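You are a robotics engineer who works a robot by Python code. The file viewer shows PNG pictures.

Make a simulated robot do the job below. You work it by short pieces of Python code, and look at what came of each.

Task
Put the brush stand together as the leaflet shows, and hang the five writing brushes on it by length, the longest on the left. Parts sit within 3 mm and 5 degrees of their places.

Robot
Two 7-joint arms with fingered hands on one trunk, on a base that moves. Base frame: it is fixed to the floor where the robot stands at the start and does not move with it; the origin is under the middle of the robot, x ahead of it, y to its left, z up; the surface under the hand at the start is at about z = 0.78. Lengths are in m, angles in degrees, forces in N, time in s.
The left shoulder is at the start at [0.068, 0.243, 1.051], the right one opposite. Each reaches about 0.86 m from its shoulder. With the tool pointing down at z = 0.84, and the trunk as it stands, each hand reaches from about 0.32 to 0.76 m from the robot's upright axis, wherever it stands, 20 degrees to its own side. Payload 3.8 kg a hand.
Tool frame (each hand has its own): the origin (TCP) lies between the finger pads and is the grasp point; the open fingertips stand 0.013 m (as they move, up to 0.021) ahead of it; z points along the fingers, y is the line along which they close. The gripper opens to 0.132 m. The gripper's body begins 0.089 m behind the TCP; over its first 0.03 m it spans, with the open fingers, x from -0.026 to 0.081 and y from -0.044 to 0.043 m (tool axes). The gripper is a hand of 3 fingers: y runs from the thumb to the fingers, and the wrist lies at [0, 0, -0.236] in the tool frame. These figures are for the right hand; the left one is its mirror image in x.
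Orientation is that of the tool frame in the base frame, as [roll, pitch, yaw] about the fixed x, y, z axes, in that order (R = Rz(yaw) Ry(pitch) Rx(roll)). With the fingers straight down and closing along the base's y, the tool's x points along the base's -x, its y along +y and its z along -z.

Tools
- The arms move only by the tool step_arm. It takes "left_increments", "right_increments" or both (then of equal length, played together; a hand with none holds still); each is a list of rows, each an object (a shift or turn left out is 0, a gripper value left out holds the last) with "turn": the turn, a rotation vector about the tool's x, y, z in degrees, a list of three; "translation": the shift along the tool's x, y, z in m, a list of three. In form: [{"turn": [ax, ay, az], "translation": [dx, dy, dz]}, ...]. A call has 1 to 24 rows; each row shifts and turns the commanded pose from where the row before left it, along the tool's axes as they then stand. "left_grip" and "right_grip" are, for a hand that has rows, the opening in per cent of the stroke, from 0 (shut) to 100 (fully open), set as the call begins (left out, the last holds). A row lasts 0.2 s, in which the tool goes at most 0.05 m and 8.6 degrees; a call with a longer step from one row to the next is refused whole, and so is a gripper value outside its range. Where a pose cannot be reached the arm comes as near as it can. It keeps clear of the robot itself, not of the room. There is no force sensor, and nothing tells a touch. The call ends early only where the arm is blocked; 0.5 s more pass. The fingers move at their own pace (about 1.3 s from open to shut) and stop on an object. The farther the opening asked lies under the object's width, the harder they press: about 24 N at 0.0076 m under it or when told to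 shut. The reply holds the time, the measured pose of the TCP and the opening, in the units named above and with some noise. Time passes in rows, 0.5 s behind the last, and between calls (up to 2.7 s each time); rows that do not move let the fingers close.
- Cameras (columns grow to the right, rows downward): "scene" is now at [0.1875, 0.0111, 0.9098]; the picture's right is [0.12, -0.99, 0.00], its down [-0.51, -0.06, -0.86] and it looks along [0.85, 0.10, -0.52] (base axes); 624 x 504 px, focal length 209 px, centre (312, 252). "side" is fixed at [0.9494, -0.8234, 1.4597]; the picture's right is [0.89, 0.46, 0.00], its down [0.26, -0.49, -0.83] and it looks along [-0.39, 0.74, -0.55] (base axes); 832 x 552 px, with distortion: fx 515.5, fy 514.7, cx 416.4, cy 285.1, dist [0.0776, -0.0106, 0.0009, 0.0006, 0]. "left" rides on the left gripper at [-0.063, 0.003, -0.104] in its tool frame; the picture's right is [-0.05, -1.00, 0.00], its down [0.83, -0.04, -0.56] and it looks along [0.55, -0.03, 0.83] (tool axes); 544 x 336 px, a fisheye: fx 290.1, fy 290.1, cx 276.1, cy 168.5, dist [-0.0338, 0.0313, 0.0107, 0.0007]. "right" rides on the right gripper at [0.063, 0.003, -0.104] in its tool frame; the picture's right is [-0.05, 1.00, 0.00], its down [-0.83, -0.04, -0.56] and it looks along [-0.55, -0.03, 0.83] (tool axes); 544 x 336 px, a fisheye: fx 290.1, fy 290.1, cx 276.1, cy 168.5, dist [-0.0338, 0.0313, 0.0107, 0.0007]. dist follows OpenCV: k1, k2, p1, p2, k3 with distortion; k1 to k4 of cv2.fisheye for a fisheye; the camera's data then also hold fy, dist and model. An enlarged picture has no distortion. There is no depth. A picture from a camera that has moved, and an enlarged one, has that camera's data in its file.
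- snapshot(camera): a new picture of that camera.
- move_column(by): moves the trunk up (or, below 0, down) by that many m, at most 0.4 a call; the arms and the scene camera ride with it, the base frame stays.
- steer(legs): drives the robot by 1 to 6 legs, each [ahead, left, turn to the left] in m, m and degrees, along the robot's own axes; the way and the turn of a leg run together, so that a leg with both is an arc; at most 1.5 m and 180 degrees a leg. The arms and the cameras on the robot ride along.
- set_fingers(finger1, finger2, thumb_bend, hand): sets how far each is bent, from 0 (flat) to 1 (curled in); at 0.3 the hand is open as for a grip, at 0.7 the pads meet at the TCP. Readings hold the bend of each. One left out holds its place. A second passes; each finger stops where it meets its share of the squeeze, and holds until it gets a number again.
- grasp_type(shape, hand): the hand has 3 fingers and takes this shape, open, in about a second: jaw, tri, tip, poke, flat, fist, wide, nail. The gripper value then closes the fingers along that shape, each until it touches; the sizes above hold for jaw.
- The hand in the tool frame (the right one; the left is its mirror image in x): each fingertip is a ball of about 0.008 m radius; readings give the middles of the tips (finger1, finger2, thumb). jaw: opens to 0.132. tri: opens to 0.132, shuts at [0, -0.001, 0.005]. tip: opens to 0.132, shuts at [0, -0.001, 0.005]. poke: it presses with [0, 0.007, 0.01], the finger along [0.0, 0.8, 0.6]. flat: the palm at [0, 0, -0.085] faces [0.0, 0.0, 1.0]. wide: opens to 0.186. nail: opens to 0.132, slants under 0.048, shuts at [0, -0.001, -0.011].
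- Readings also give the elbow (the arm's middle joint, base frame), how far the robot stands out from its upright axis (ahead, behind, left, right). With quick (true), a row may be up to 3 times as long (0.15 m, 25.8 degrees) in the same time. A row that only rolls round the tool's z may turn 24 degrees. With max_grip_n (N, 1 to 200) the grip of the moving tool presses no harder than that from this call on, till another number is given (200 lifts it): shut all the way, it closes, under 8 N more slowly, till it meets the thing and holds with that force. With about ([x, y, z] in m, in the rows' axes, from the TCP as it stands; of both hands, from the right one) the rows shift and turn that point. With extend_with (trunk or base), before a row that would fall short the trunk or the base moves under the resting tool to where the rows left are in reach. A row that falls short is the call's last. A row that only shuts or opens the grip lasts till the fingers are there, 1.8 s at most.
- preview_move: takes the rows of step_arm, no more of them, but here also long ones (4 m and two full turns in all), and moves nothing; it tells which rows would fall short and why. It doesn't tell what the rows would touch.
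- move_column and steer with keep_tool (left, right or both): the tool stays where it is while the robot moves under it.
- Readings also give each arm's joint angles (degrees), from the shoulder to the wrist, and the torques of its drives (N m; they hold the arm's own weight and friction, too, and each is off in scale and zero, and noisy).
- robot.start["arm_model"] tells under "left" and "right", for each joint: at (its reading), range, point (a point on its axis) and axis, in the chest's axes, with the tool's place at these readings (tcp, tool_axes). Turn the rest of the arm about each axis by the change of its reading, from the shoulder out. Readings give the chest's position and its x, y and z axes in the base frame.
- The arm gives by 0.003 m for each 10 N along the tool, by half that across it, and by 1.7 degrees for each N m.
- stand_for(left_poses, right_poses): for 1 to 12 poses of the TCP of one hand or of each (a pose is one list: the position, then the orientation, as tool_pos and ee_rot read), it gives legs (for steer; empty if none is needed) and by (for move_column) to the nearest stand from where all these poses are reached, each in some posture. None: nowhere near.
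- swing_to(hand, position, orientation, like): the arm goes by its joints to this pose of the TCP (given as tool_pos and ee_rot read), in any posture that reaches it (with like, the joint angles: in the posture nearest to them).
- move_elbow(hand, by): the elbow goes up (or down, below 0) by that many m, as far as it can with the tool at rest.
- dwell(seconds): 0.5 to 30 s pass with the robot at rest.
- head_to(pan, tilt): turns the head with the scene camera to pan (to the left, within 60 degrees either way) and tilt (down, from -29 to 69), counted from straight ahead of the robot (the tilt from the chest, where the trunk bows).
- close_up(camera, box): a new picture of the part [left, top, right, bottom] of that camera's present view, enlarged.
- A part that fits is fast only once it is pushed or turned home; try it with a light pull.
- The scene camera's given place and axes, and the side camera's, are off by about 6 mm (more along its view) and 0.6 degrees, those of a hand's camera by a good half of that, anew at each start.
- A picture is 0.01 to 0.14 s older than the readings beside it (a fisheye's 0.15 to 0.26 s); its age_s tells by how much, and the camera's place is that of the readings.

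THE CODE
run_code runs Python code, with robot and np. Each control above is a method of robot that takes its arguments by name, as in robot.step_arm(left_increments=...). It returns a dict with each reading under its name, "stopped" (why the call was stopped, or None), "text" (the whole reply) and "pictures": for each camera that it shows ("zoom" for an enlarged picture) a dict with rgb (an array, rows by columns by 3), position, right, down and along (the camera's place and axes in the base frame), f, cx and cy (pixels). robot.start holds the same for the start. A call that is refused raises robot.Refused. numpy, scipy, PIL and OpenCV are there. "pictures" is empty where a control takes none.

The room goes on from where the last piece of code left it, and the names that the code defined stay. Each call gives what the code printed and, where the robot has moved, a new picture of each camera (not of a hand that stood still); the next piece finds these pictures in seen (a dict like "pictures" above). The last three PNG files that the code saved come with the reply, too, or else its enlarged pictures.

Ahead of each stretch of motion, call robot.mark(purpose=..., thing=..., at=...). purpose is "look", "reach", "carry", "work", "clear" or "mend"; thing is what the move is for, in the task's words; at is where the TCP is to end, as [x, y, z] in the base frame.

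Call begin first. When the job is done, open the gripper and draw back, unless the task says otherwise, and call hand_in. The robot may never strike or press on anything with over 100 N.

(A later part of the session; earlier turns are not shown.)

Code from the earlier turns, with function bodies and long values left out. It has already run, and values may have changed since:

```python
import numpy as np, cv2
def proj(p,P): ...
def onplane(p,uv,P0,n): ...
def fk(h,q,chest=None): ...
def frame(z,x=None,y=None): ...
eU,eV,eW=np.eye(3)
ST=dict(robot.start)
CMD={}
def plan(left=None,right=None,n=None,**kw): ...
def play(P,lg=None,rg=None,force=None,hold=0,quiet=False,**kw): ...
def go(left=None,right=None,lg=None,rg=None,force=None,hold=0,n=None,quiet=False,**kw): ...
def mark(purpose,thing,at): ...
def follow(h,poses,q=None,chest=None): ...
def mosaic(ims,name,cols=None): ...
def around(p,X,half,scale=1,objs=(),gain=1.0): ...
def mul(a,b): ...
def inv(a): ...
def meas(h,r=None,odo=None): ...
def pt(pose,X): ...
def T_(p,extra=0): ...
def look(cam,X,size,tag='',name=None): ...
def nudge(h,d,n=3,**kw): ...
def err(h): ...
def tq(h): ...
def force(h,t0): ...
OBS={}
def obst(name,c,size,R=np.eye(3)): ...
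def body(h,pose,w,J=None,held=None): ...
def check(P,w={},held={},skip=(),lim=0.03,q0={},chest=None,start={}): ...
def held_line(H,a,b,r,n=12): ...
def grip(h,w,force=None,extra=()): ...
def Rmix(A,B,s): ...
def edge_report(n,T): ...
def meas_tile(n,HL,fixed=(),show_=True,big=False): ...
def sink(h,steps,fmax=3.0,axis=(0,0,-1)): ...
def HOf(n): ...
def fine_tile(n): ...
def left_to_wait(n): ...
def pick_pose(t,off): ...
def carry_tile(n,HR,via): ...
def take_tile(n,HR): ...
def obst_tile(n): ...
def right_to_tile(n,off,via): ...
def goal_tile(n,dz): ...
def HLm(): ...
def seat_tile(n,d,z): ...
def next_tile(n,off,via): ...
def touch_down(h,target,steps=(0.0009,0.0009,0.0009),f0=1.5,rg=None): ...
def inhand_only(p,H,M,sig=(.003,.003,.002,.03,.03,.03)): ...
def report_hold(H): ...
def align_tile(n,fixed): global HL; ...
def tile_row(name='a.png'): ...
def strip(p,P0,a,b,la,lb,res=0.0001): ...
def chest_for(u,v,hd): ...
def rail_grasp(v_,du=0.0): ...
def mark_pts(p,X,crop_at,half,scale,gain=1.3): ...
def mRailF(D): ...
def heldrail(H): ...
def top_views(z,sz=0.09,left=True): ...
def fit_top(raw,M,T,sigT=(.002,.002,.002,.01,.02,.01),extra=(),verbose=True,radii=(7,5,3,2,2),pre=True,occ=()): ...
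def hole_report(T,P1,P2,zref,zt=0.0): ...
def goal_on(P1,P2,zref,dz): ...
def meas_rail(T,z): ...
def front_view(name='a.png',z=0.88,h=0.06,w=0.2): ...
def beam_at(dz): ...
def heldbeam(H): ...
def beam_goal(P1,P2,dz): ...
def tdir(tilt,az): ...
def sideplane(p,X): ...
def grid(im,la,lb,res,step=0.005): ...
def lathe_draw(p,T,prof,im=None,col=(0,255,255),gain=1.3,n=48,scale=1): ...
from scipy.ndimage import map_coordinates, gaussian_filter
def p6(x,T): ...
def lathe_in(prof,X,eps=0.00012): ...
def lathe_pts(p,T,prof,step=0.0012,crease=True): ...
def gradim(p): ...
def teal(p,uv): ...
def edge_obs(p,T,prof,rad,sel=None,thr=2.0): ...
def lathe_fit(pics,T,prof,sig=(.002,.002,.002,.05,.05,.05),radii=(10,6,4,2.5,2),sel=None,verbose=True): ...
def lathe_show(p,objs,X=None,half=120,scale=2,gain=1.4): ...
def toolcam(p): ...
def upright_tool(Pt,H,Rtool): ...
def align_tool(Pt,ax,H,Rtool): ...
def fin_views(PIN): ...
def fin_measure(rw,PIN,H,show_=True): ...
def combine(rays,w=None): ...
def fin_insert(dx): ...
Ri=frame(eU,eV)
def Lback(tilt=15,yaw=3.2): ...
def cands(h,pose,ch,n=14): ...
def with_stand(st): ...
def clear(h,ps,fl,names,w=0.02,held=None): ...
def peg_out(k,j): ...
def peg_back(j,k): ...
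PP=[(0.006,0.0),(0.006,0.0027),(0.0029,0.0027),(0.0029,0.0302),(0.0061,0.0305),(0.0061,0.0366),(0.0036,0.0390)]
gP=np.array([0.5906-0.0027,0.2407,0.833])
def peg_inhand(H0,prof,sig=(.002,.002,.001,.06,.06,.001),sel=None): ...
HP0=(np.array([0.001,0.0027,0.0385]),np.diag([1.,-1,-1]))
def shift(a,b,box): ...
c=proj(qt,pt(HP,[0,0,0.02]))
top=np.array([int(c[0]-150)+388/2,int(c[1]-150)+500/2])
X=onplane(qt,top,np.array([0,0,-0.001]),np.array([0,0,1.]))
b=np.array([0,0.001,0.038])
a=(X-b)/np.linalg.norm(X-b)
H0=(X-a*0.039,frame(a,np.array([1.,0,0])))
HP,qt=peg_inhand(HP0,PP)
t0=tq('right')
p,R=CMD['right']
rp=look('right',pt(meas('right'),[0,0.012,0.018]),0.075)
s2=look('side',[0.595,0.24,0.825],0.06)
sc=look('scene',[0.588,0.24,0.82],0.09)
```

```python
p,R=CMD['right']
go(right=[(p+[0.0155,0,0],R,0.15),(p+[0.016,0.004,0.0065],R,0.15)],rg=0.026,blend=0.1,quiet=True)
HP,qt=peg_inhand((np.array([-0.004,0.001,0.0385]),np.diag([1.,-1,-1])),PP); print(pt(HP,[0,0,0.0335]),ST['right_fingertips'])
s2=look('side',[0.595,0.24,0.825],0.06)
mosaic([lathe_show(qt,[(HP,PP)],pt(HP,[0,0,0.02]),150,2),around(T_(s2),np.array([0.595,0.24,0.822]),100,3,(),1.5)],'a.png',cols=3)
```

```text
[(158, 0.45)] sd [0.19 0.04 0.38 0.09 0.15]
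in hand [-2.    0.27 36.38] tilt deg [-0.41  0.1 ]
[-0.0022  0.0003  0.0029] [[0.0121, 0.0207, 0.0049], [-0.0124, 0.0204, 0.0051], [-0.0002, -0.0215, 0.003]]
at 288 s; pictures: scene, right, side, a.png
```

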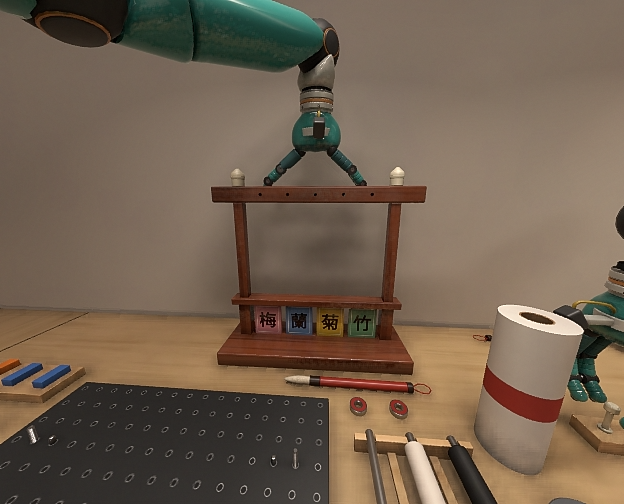

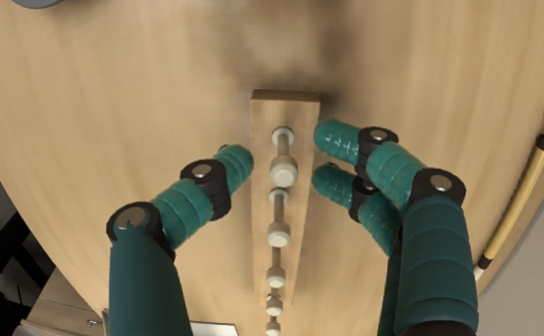

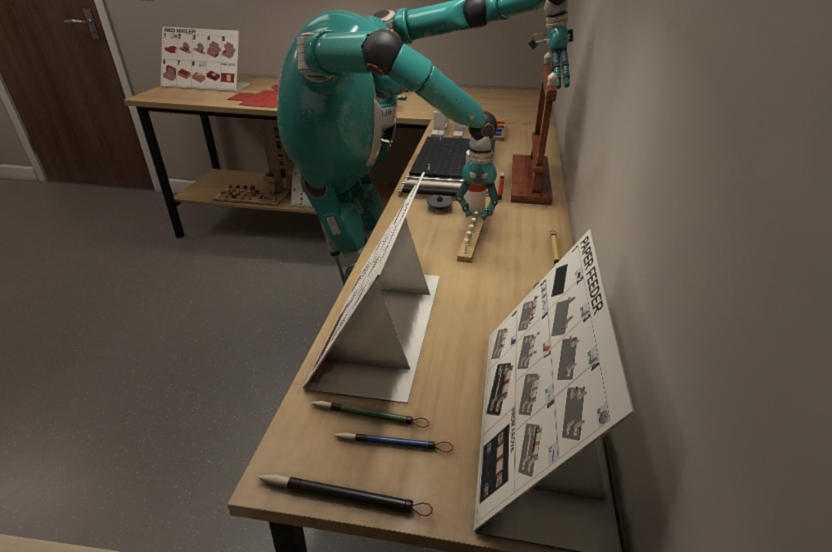

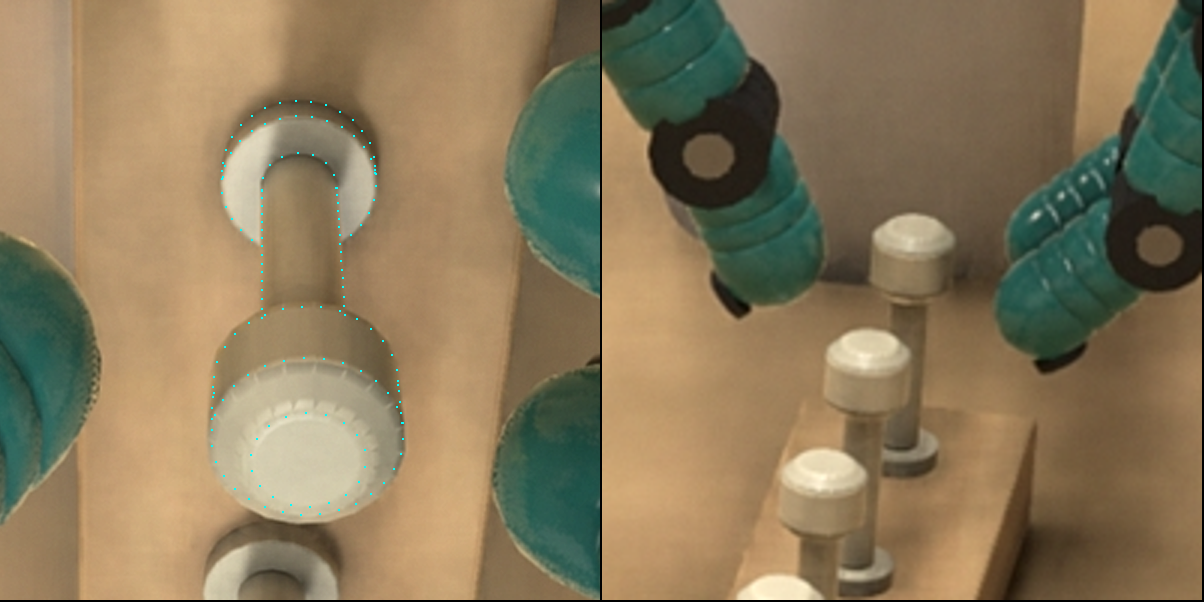

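```python
HC=np.array([-0.006,-0.0003,0.0047])
d=pt(HP,[0,0,0.0335])-HC
p,R=CMD['right']
mark('reach','peg',p+R@d)
go(right=[(p+R@d,R,0.15)],rg=0.02,quiet=True)
grip('right',0.006,force=6,extra=[0,0]); print(ST['right_fingertips'])
HP,qt=peg_inhand((HP[0]-d,HP[1]),PP); print(pt(HP,[0,0,0.0335]))
s2=look('side',[0.595,0.24,0.825],0.06)
mosaic([lathe_show(qt,[(HP,PP)],pt(HP,[0,0,0.02]),150,2),around(T_(s2),np.array([0.595,0.24,0.822]),100,3,(),1.5)],'a.png',cols=3)
```

```text
right p [0.5974 0.2494 0.8368] err mm [0.3 1.  2. ] deg [-0.2  -0.2   0.03] w 0.0085 q [ 102   59 -119   84  111  -52   26] elb [0.37 0.17 1.24]
[[0.0119, 0.0084, 0.0039], [-0.0115, 0.0118, 0.005], [0.0001, -0.011, 0.0029]]
[(102, 0.49)] sd [0.29 0.06 0.58 0.14 0.23]
in hand [-5.85 -0.74 37.32] tilt deg [-1.72  1.42]
[-0.0069  0.0001  0.0038]
at 290 s; pictures: scene, right, side, a.png
```

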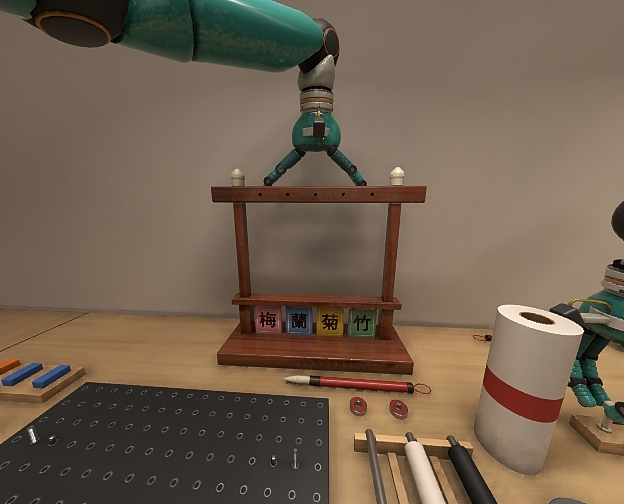

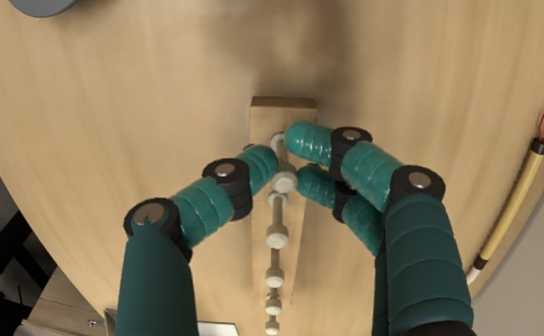

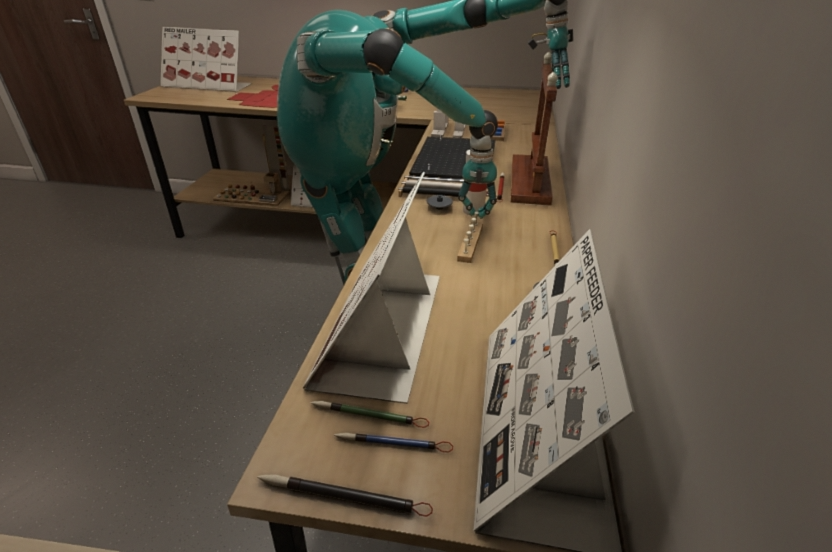

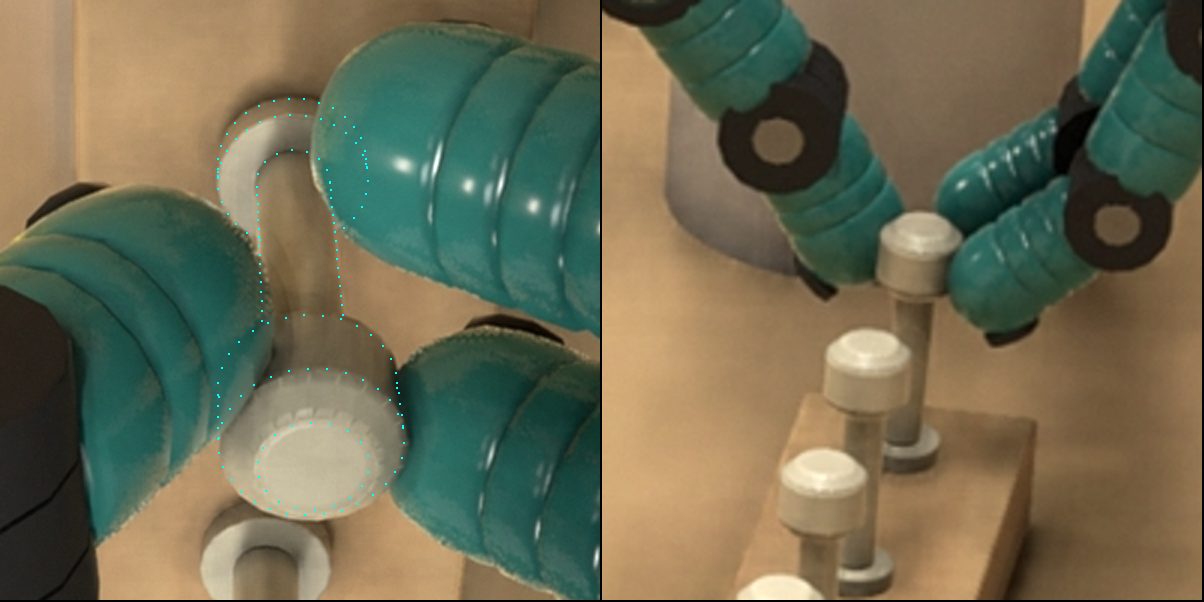

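```python
mark('carry','peg',[0.72,0.7357,1.103])
p,R=CMD['right']
go(right=[(p+[0,0,0.018],R,0.2),(p+[0,0,0.045],R,0.4)],quiet=True)
HP2,qt=peg_inhand(HP,PP); print(pt(HP2,[0,0,0.0335]))
X=pt(mul(meas('right'),HP2),[0,0,0.012])
s2=look('side',X,0.06); sc=look('scene',X,0.1)
q=T_(s2); la,lb=(-0.012,0.012),(-0.022,0.02); O=pt(mul(meas('right'),HP2),[0,0,0])
mosaic([lathe_show(qt,[(HP2,PP)],pt(HP2,[0,0,0.015]),150,2),grid(strip(q,O,sideplane(q,O),eW,la,lb,0.00007),la,lb,0.00007),grid(strip(T_(sc),O,sideplane(T_(sc),O),eW,la,lb,0.00007),la,lb,0.00007)],'a.png',cols=3)
d=O-T_(sc)['position']; print(np.degrees(np.arcsin(d[2]/np.linalg.norm(d))))
```

```text
[(85, 0.36)] sd [0.25 0.06 0.46 0.13 0.22]
in hand [-6.55 -1.28 36.63] tilt deg [-0.1   2.27]
[-0.0066  0.      0.0032]
-28.37384360307748
at 291 s; pictures: scene, right, side, a.png
```

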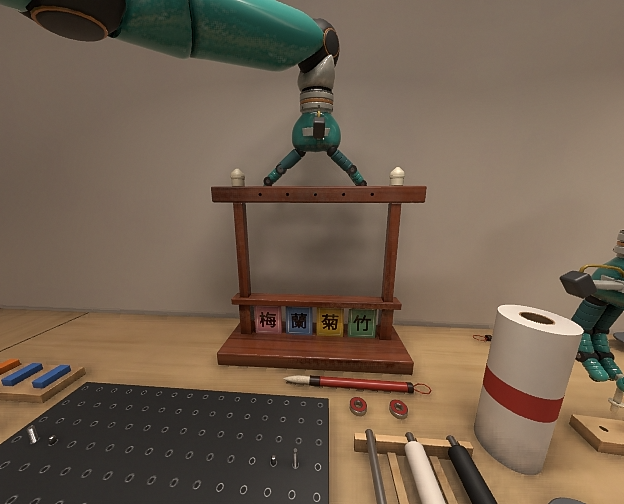

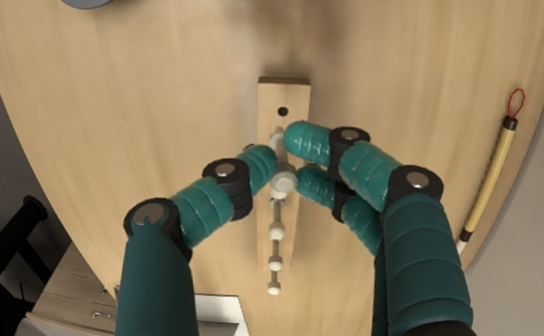

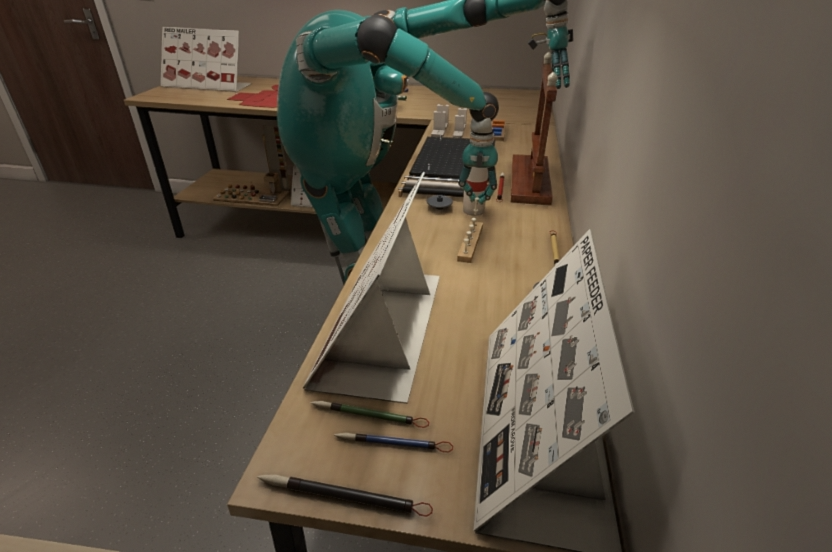

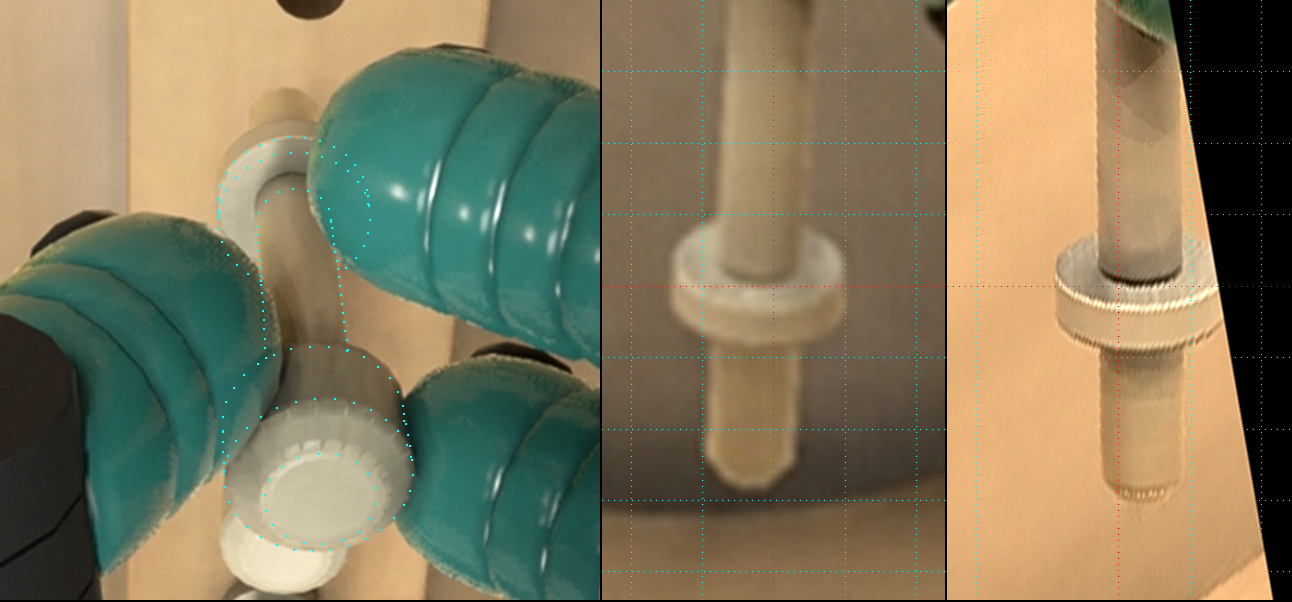

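```python
PPS=[(0.0017,-0.0129),(0.0029,-0.0115),(0.0029,0.0),(0.006,0.0),(0.006,0.0029),(0.0029,0.0029),(0.0029,0.0302),(0.0061,0.0305),(0.0061,0.0366),(0.0036,0.0390)]
HPs=lathe_fit([qt],(HP[0]+[0,-0.0005,0.0003],HP2[1]),PPS,sig=(.001,.001,.001,.03,.03,.001),radii=(4,3,2)); print(HPs[0],np.degrees(HPs[1][:2,2]))
mosaic([lathe_show(qt,[(HPs,PPS)],pt(HPs,[0,0,0.015]),150,2)],'a.png')
HOLE=[np.array([0.7535,0.6311+0.0523*k,1.1035]) for k in range(-2,3)]
def armgap(P,w=0.01):
    XL,rL=body('left',CMD['left'],0.186,fk('left',np.array(ST['left_joint angles']))[2]); fl=follow('right',P); o=[]
    for pose,f in zip(P,fl):
        X,r=body('right',pose,w,f[3]); d=np.linalg.norm(X[:,None]-XL[None],axis=2)-r[:,None]-rL[None]; o.append(round(d.min()*1000))
    return o
def peg_tool(j,gap,H): return align_tool(HOLE[j]-eU*(gap+0.0129),-eU,H,Ri)
def carry_wps(j,H,gap=0.008):
    p,R=CMD['right']; tp=peg_tool(j,gap,H)
    return [(np.array([p[0]+0.008,p[1]+0.005,0.97]),R),(np.array([0.63,0.36,1.06]),Rmix(R,tp[1],0.45)),(np.array([0.668,max(tp[0][1]-0.07,0.46),1.098]),Rmix(R,tp[1],0.97)),(tp[0]-eU*0.012,tp[1],0.7),(tp[0],tp[1],0.3)]
OBS.pop('pegs',None); obst('pegs',[0.588,0.14,0.808],[0.05,0.16,0.058])
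P=plan(right=carry_wps(4,HPs)); check(P,{'right':0.01},held={'right':held_line(HPs,[0,0,-0.011],[0,0,0.03],0.004,6)}); print(armgap(P['right'])); print(P['right'][-1][0])
```

```text
[(96, 0.52)] sd [0.29 0.05 0.57 0.13 0.25]
[-0.0054 -0.0014  0.0376] [-2.0107  2.2975]
right 18 rows; ik err 0.0 q end [ 119.   -0. -104.   85.   18.  -93.  124.] J5 18.0 116.0 J6 -98.0 -48.0 J7 24.0 127.0 {'head': (28, 12), 'beam': (6, 17), 'pegs': (25, 0)}
  arms apart 33 17
[266, 252, 240, 232, 225, 216, 199, 176, 147, 124, 95, 74, 65, 61, 66, 79, 74, 68]
[0.6952 0.7425 1.1034]
at 291 s; pictures: a.png
```

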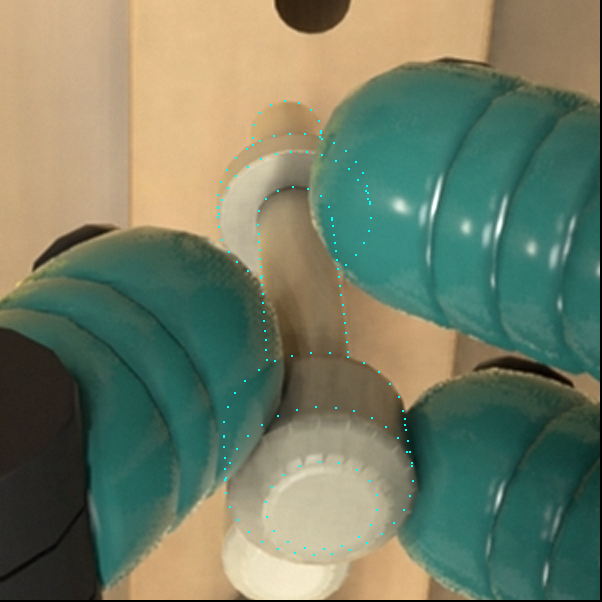

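```python
play(P,hold=2)
def peg_views(j):
    X=HOLE[j]-eU*0.015
    return [look('right',X-eU*0.008,0.075),look('left',X+eU*0.006,0.05),look('side',X,0.06)]
pv=peg_views(4)
Tn=mul(meas('right'),HPs)
HOLEP=[(0.0031,0.0)]
def show_peg(pv,Ts,Hs):
    ims=[]
    for p,T,Hh in zip(pv,Ts,Hs):
        q=T_(p); half={'right':200,'left':200,'side':100}[p['cam']]
        ims.append(lathe_show(q,[(T,PPS),(Hh,HOLEP)],pt(T,[0,0,0.003 if p['cam']!='left' else -0.008]),half,2 if half==100 else 1,1.5))
    return ims
Hn=(HOLE[4],frame(-eU,eW))
mosaic(show_peg(pv,[Tn]*3,[Hn]*3),'a.png',cols=3)
```

```text
right p [0.6955 0.7437 1.1026] err mm [ 0.3  1.2 -0.8] deg [ 0.16 -0.11 -0.16] w 0.0064 q [ 121   -1 -106   84   20  -93  126] elb [0.43 0.5  1.26]
at 296 s; pictures: scene, right, side, a.png
```

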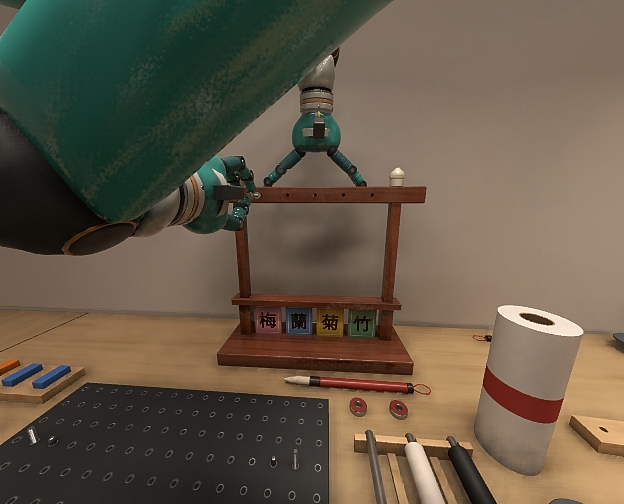

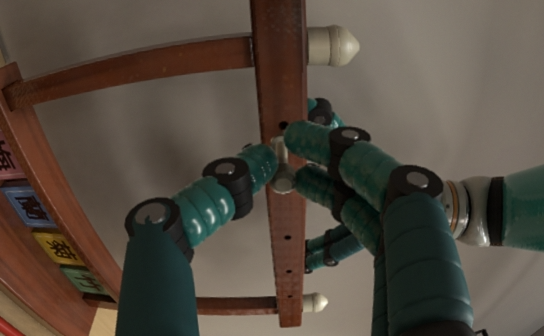

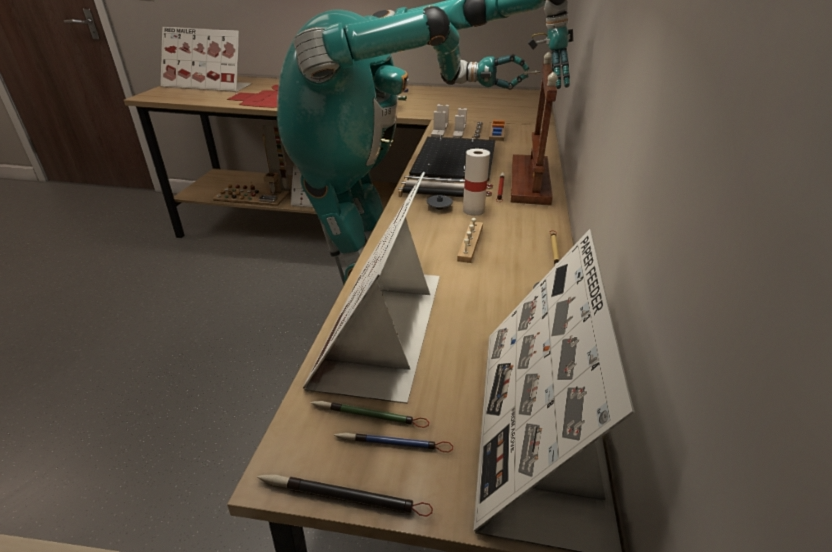

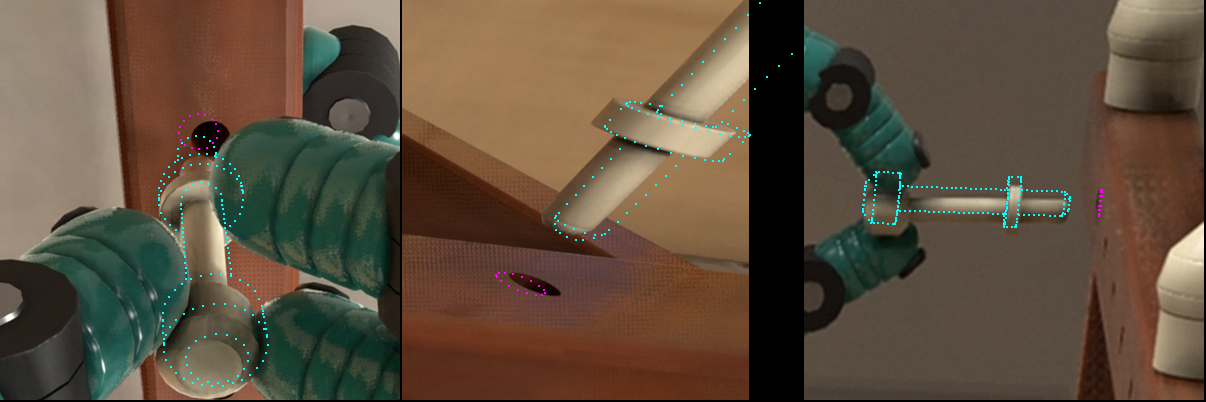

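```python
def hole_blob(q,X,win=0.007):
    c=proj(q,X); r=int(np.linalg.norm(proj(q,X+np.cross(X-q['position'],eU)/np.linalg.norm(np.cross(X-q['position'],eU))*win)-c)); x0,y0=max(int(c[0]-r),0),max(int(c[1]-r),0)
    G=gaussian_filter(q['rgb'][y0:int(c[1]+r),x0:int(c[0]+r),0].astype(float),0.8); lo=G.min(); hi=np.median(G); m=(G<(lo+hi)/2).astype(np.uint8)
    n,lab,stt,cen=cv2.connectedComponentsWithStats(m); i=lab[np.unravel_index(G.argmin(),G.shape)]; return cen[i]+[x0,y0]
def anchor(p,X,r=0.0031):
    q=T_(p); d=X-q['position']; d/=np.linalg.norm(d)
    Y=onplane(q,hole_blob(q,X),X,d)
    if p['cam']!='side':
        Y=lathe_fit([q],(Y,frame(-eU,eW)),[(r,0.0)],sig=(.001,.001,.001,1e-4,1e-4,1e-4),radii=(6,4,2),verbose=False)[0]; Y=onplane(q,proj(q,Y),X,d)
    print(p['cam'],'hole seen off by',((Y-X)*1000).round(2))
    return dict(q,position=q['position']-(Y-X))
def peg_measure(pv,j,H,use=(0,1,2)):
    qs=[anchor(p,HOLE[j]) for p in pv]; T=mul(meas('right'),H); Hn=(HOLE[j],frame(-eU,eW))
    A=lathe_fit([qs[0]],T,PPS,sig=(.001,.002,.002,.002,.002,.002),radii=(25,15,8,4),verbose=False)
    T=lathe_fit([qs[i] for i in use],A,PPS,sig=(.002,.002,.002,.05,.05,.05),radii=(16,10,6,4,2.5,2))
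    tip=pt(T,[0,0,-0.0129])-HOLE[j]; ax=-T[1][:,2]; print('tip-hole mm',(tip*1000).round(2),'axis deg v,z',np.degrees(ax[1:]).round(2))
    ims=[]
    for q in qs:
        half={'right':140,'left':200,'side':100}[q['cam']]; ims.append(lathe_show(q,[(T,PPS),(Hn,HOLEP)],pt(T,[0,0,0.003 if q['cam']!='left' else -0.008]),half,1 if half==200 else 2,1.5))
    mosaic(ims,'a.png',cols=3); return T,qs
Tpg,qs=peg_measure(pv,4,HPs)
```

```text
right hole seen off by [-0.63 -1.13  1.95]
left hole seen off by [-0.56  1.03  1.05]
side hole seen off by [-0.52 -0.01 -0.2 ]
[(100, 0.55), (97, 0.76), (164, 0.51)] sd [0.02 0.04 0.03 2.85 0.11]
tip-hole mm [-7.01 -1.27 -2.4 ] axis deg v,z [-2.19  1.22]
at 296 s; pictures: a.png
```

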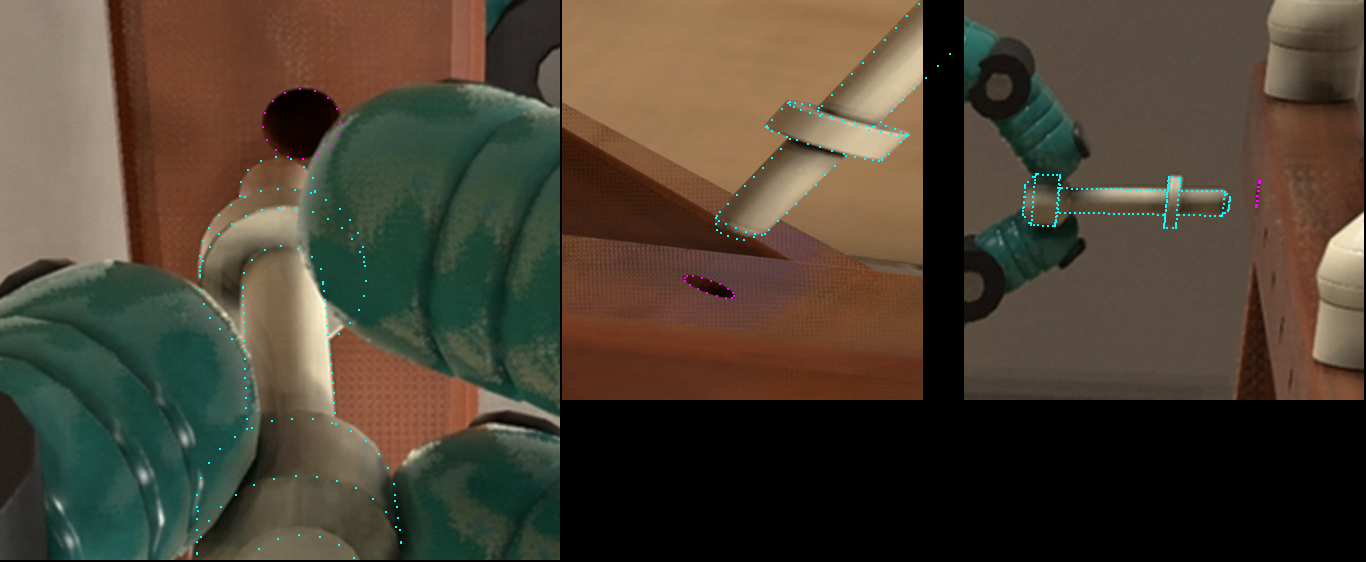

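```python
def peg_cmd(T,j,gap):
    H=mul(inv(CMD['right']),T); return align_tool(HOLE[j]-eU*(gap+0.0129),-eU,H,CMD['right'][1]),H
c_,Hc=peg_cmd(Tpg,4,0.0015); Hm=mul(inv(meas('right')),Tpg)
go(right=[(c_[0],c_[1],0.1)],n=4,hold=1,quiet=True)
pv=peg_views(4); Tpg,qs=peg_measure(pv,4,Hm)
```

```text
right hole seen off by [-0.67 -1.41  1.09]
left hole seen off by [-0.64  1.12  1.12]
side hole seen off by [-4.1  -0.39 -3.3 ]
[(114, 0.44), (41, 0.61), (70, 0.71)] sd [0.04 0.05 0.03 2.85 0.09]
tip-hole mm [-3.48 -1.11 -2.58] axis deg v,z [-0.29 -2.03]
at 297 s; pictures: scene, right, side, a.png
```

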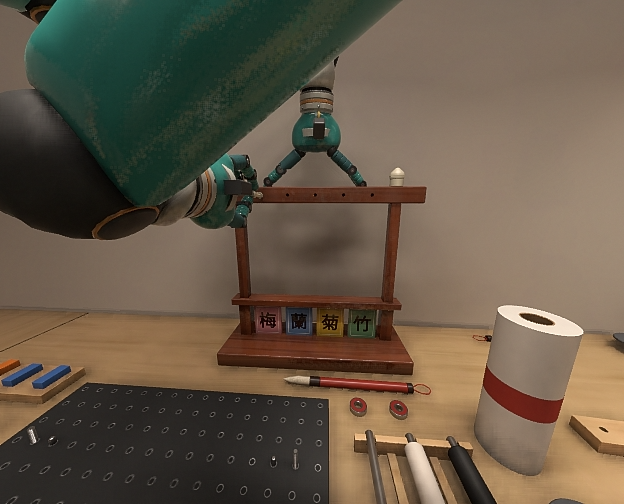

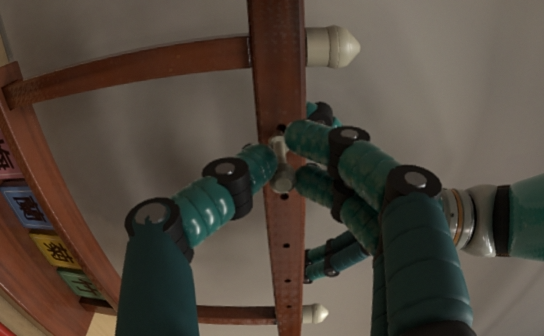

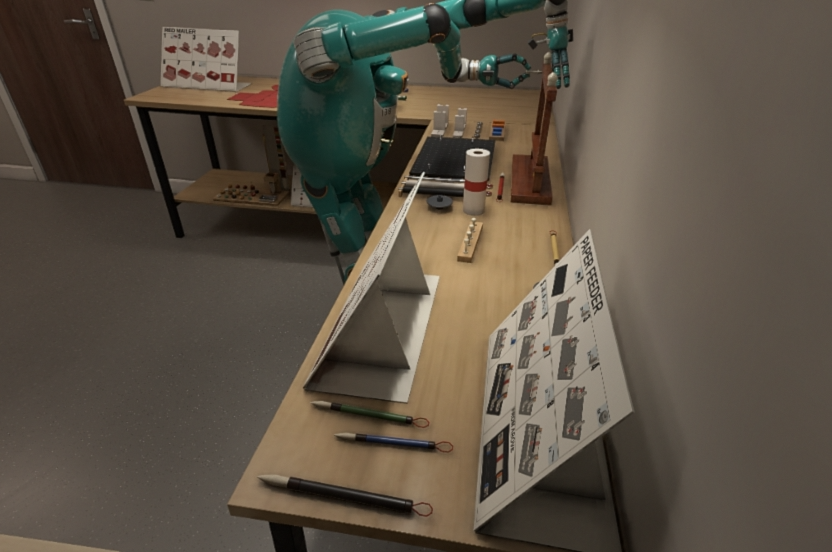

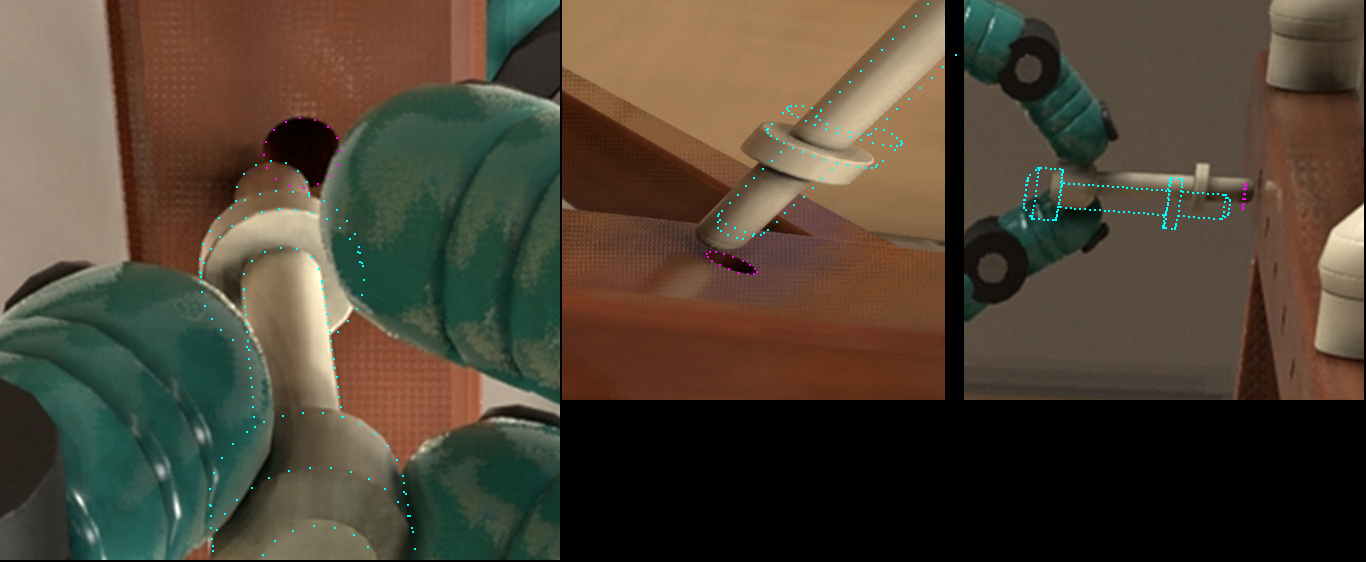

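```python
SIDEOFF=np.array([-0.52,-0.01,-0.2])/1000
def peg_measure(pv,j,H,T0=None,offs=None):
    qs=[]
    for p in pv:
        if p['cam']=='side': q=T_(p); qs.append(dict(q,position=q['position']-SIDEOFF))
        else: qs.append(anchor(p,HOLE[j]))
    T=mul(meas('right'),H) if T0 is None else T0; Hn=(HOLE[j],frame(-eU,eW))
    A=lathe_fit([qs[2]],T,PPS,sig=(.002,.0001,.002,.002,.002,.002),radii=(12,8,5,3),verbose=False)
    A=lathe_fit([qs[0]],A,PPS,sig=(.0001,.002,.001,.002,.002,.002),radii=(25,15,8,4),verbose=False)
    T=lathe_fit(qs,A,PPS,sig=(.002,.002,.002,.05,.05,.05),radii=(16,10,6,4,2.5,2))
    tip=pt(T,[0,0,-0.0129])-HOLE[j]; ax=-T[1][:,2]; print('tip-hole mm',(tip*1000).round(2),'axis deg v,z',np.degrees(ax[1:]).round(2))
    ims=[]
    for q in qs:
        half={'right':140,'left':200,'side':100}[q['cam']]; ims.append(lathe_show(q,[(T,PPS),(Hn,HOLEP)],pt(T,[0,0,0.003 if q['cam']!='left' else -0.008]),half,1 if half==200 else 2,1.5))
    mosaic(ims,'a.png',cols=3); return T,qs
Tpg,qs=peg_measure(pv,4,Hm); print(meas('right')[0],CMD['right'][0],err('right'))
```

```text
right hole seen off by [-0.67 -1.41  1.09]
left hole seen off by [-0.64  1.12  1.12]
[(112, 0.67), (108, 0.72), (167, 0.76)] sd [0.02 0.04 0.03 2.85 0.09]
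tip-hole mm [-1.04 -2.03 -2.52] axis deg v,z [ 0.93 -1.89]
[0.7    0.7406 1.1045] [0.7005 0.7418 1.1068] [-0.4296 -1.1292 -2.3491]
at 297 s; pictures: a.png
```

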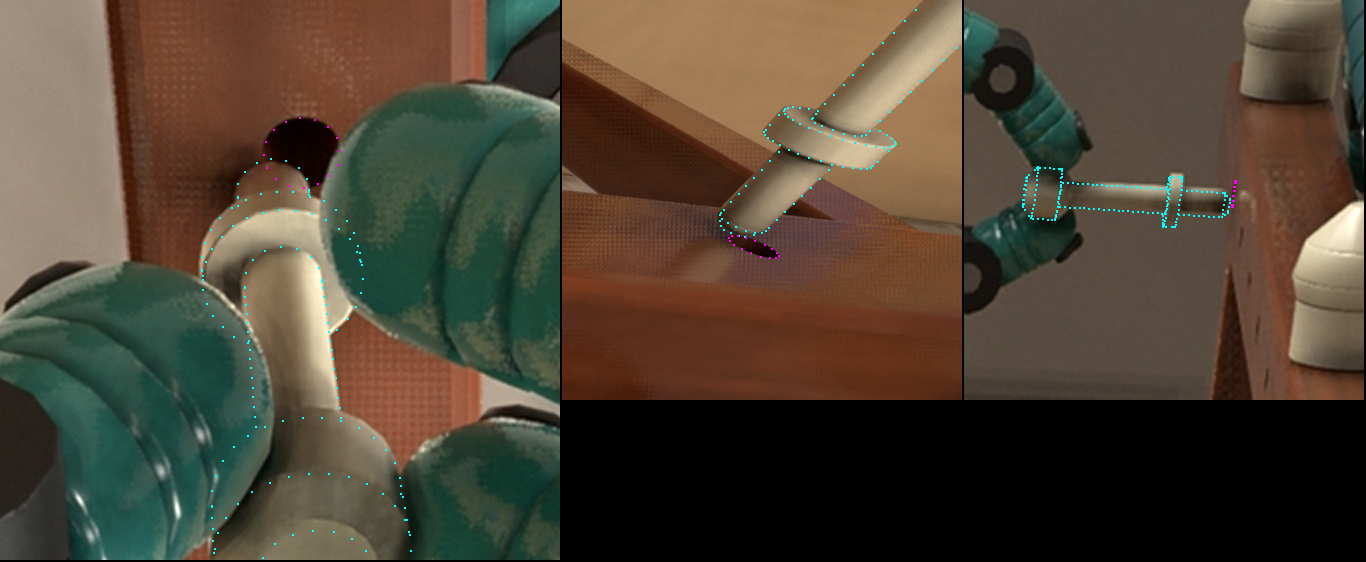

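```python
def inhand_now(p,H):
    qt=toolcam(p); H=lathe_fit([qt],H,PPS,sig=(.002,.002,.0003,.05,.05,.001),radii=(12,6,4,2),verbose=False); print('in hand tip',(pt(H,[0,0,-0.0129])*1000).round(2),'head',(pt(H,[0,0,0.0335])*1000).round(2)); return H
Hh=inhand_now(pv[0],HPs); print(ST['right_fingertips'],ST['right_gripper_width'])
tip=pt(Tpg,[0,0,-0.0129])-HOLE[4]; Hm=mul(inv(meas('right')),Tpg)
d=np.array([-0.0008,-tip[1],-tip[2]])
nudge('right',d,3,hold=1,quiet=True)
pv=peg_views(4); Tpg,qs=peg_measure(pv,4,Hm,(Tpg[0]+d,Tpg[1])); Hh=inhand_now(pv[0],Hh); print(ST['right_fingertips'],ST['right_gripper_width'],err('right'))
```

```text
in hand tip [-4.91 -3.1  50.36] head [-7.08 -0.5   4.09]
[[0.0113, 0.0096, 0.0045], [-0.0115, 0.0118, 0.005], [0.0004, -0.0117, 0.0043]] 0.005
right hole seen off by [-0.5  -1.11  1.87]
left hole seen off by [-0.34  1.07  1.19]
[(116, 0.67), (102, 0.76), (169, 0.58)] sd [0.02 0.04 0.03 2.85 0.09]
tip-hole mm [-1.17 -0.27  1.16] axis deg v,z [-0.32 -1.6 ]
in hand tip [-7.44 -2.28 50.11] head [-6.77 -0.25  3.76]
[[0.0123, 0.0095, 0.0051], [-0.0117, 0.0121, 0.0062], [0.0001, -0.0105, 0.0047]] 0.0043 [-0.6582 -0.5093 -0.7683]
at 298 s; pictures: scene, side, a.png
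```

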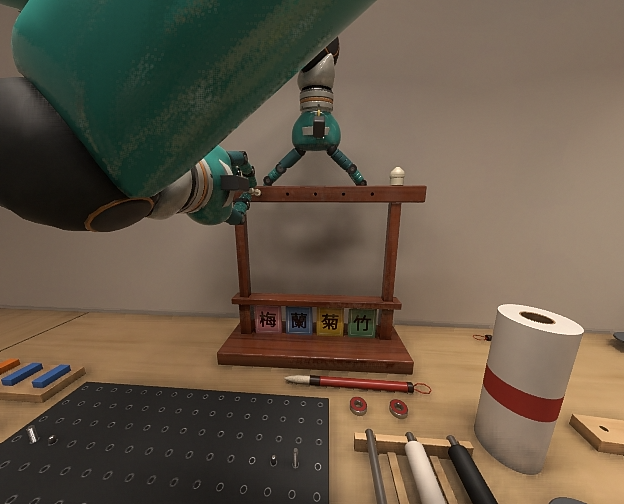

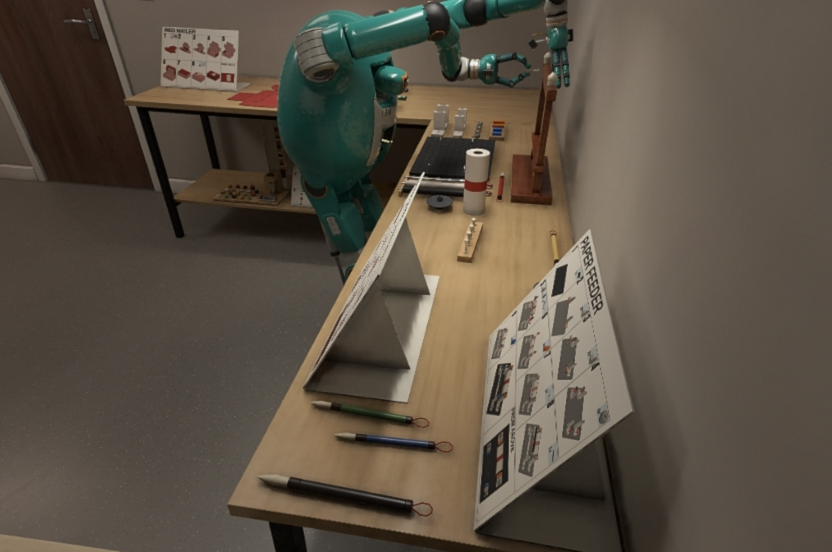

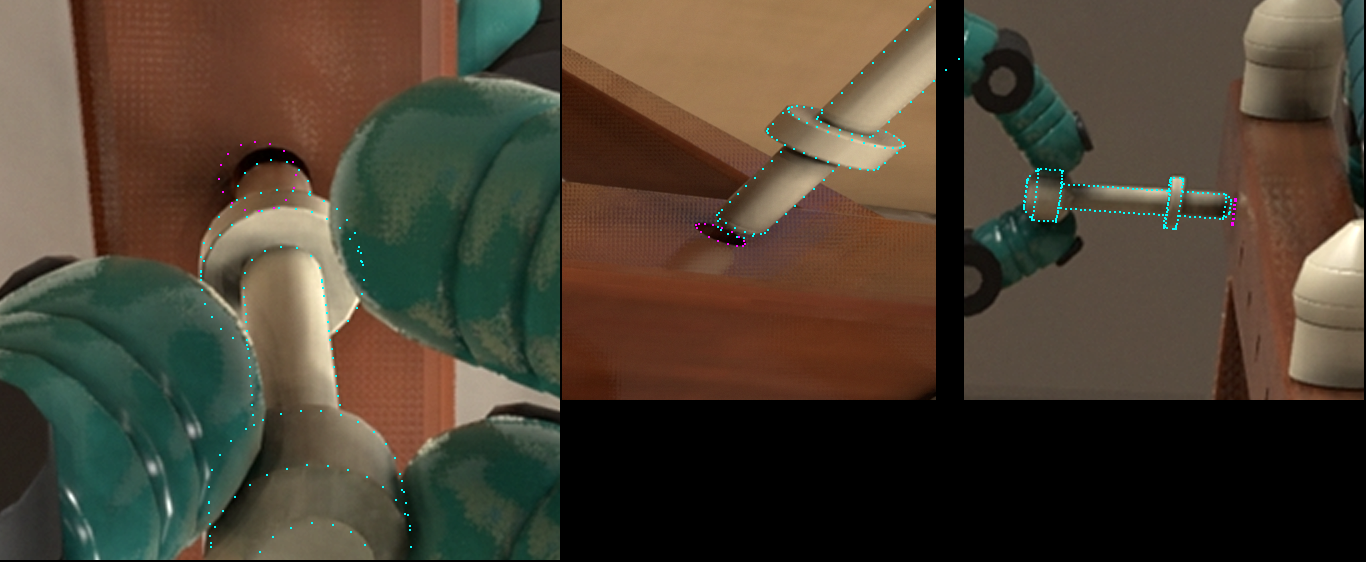

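```python
mark('work','peg',CMD['right'][0]+eU*0.0145)
t0=tq('right')
nudge('right',[0.006,0,0],3,quiet=True); f=force('right',t0); print(f)
if f[0]<2.5:
    nudge('right',[0.008,0,0],3,quiet=True); f=force('right',t0); print(f)
pv=peg_views(4)
def peg_pics(pv,j):
    X=HOLE[j]-eU*0.012
    return [around(T_(pv[0]),X-eU*0.008,140,2,(),1.5),around(T_(pv[1]),X+eU*0.006,200,1,(),1.5),around(T_(pv[2]),X-eU*0.008,100,3,(),1.5)]
mosaic(peg_pics(pv,4),'a.png',cols=3)
```

```text
[-0.5  0.  -0. ]
[-1.9 -0.3  0.1]
at 301 s; pictures: scene, right, side, a.png
```

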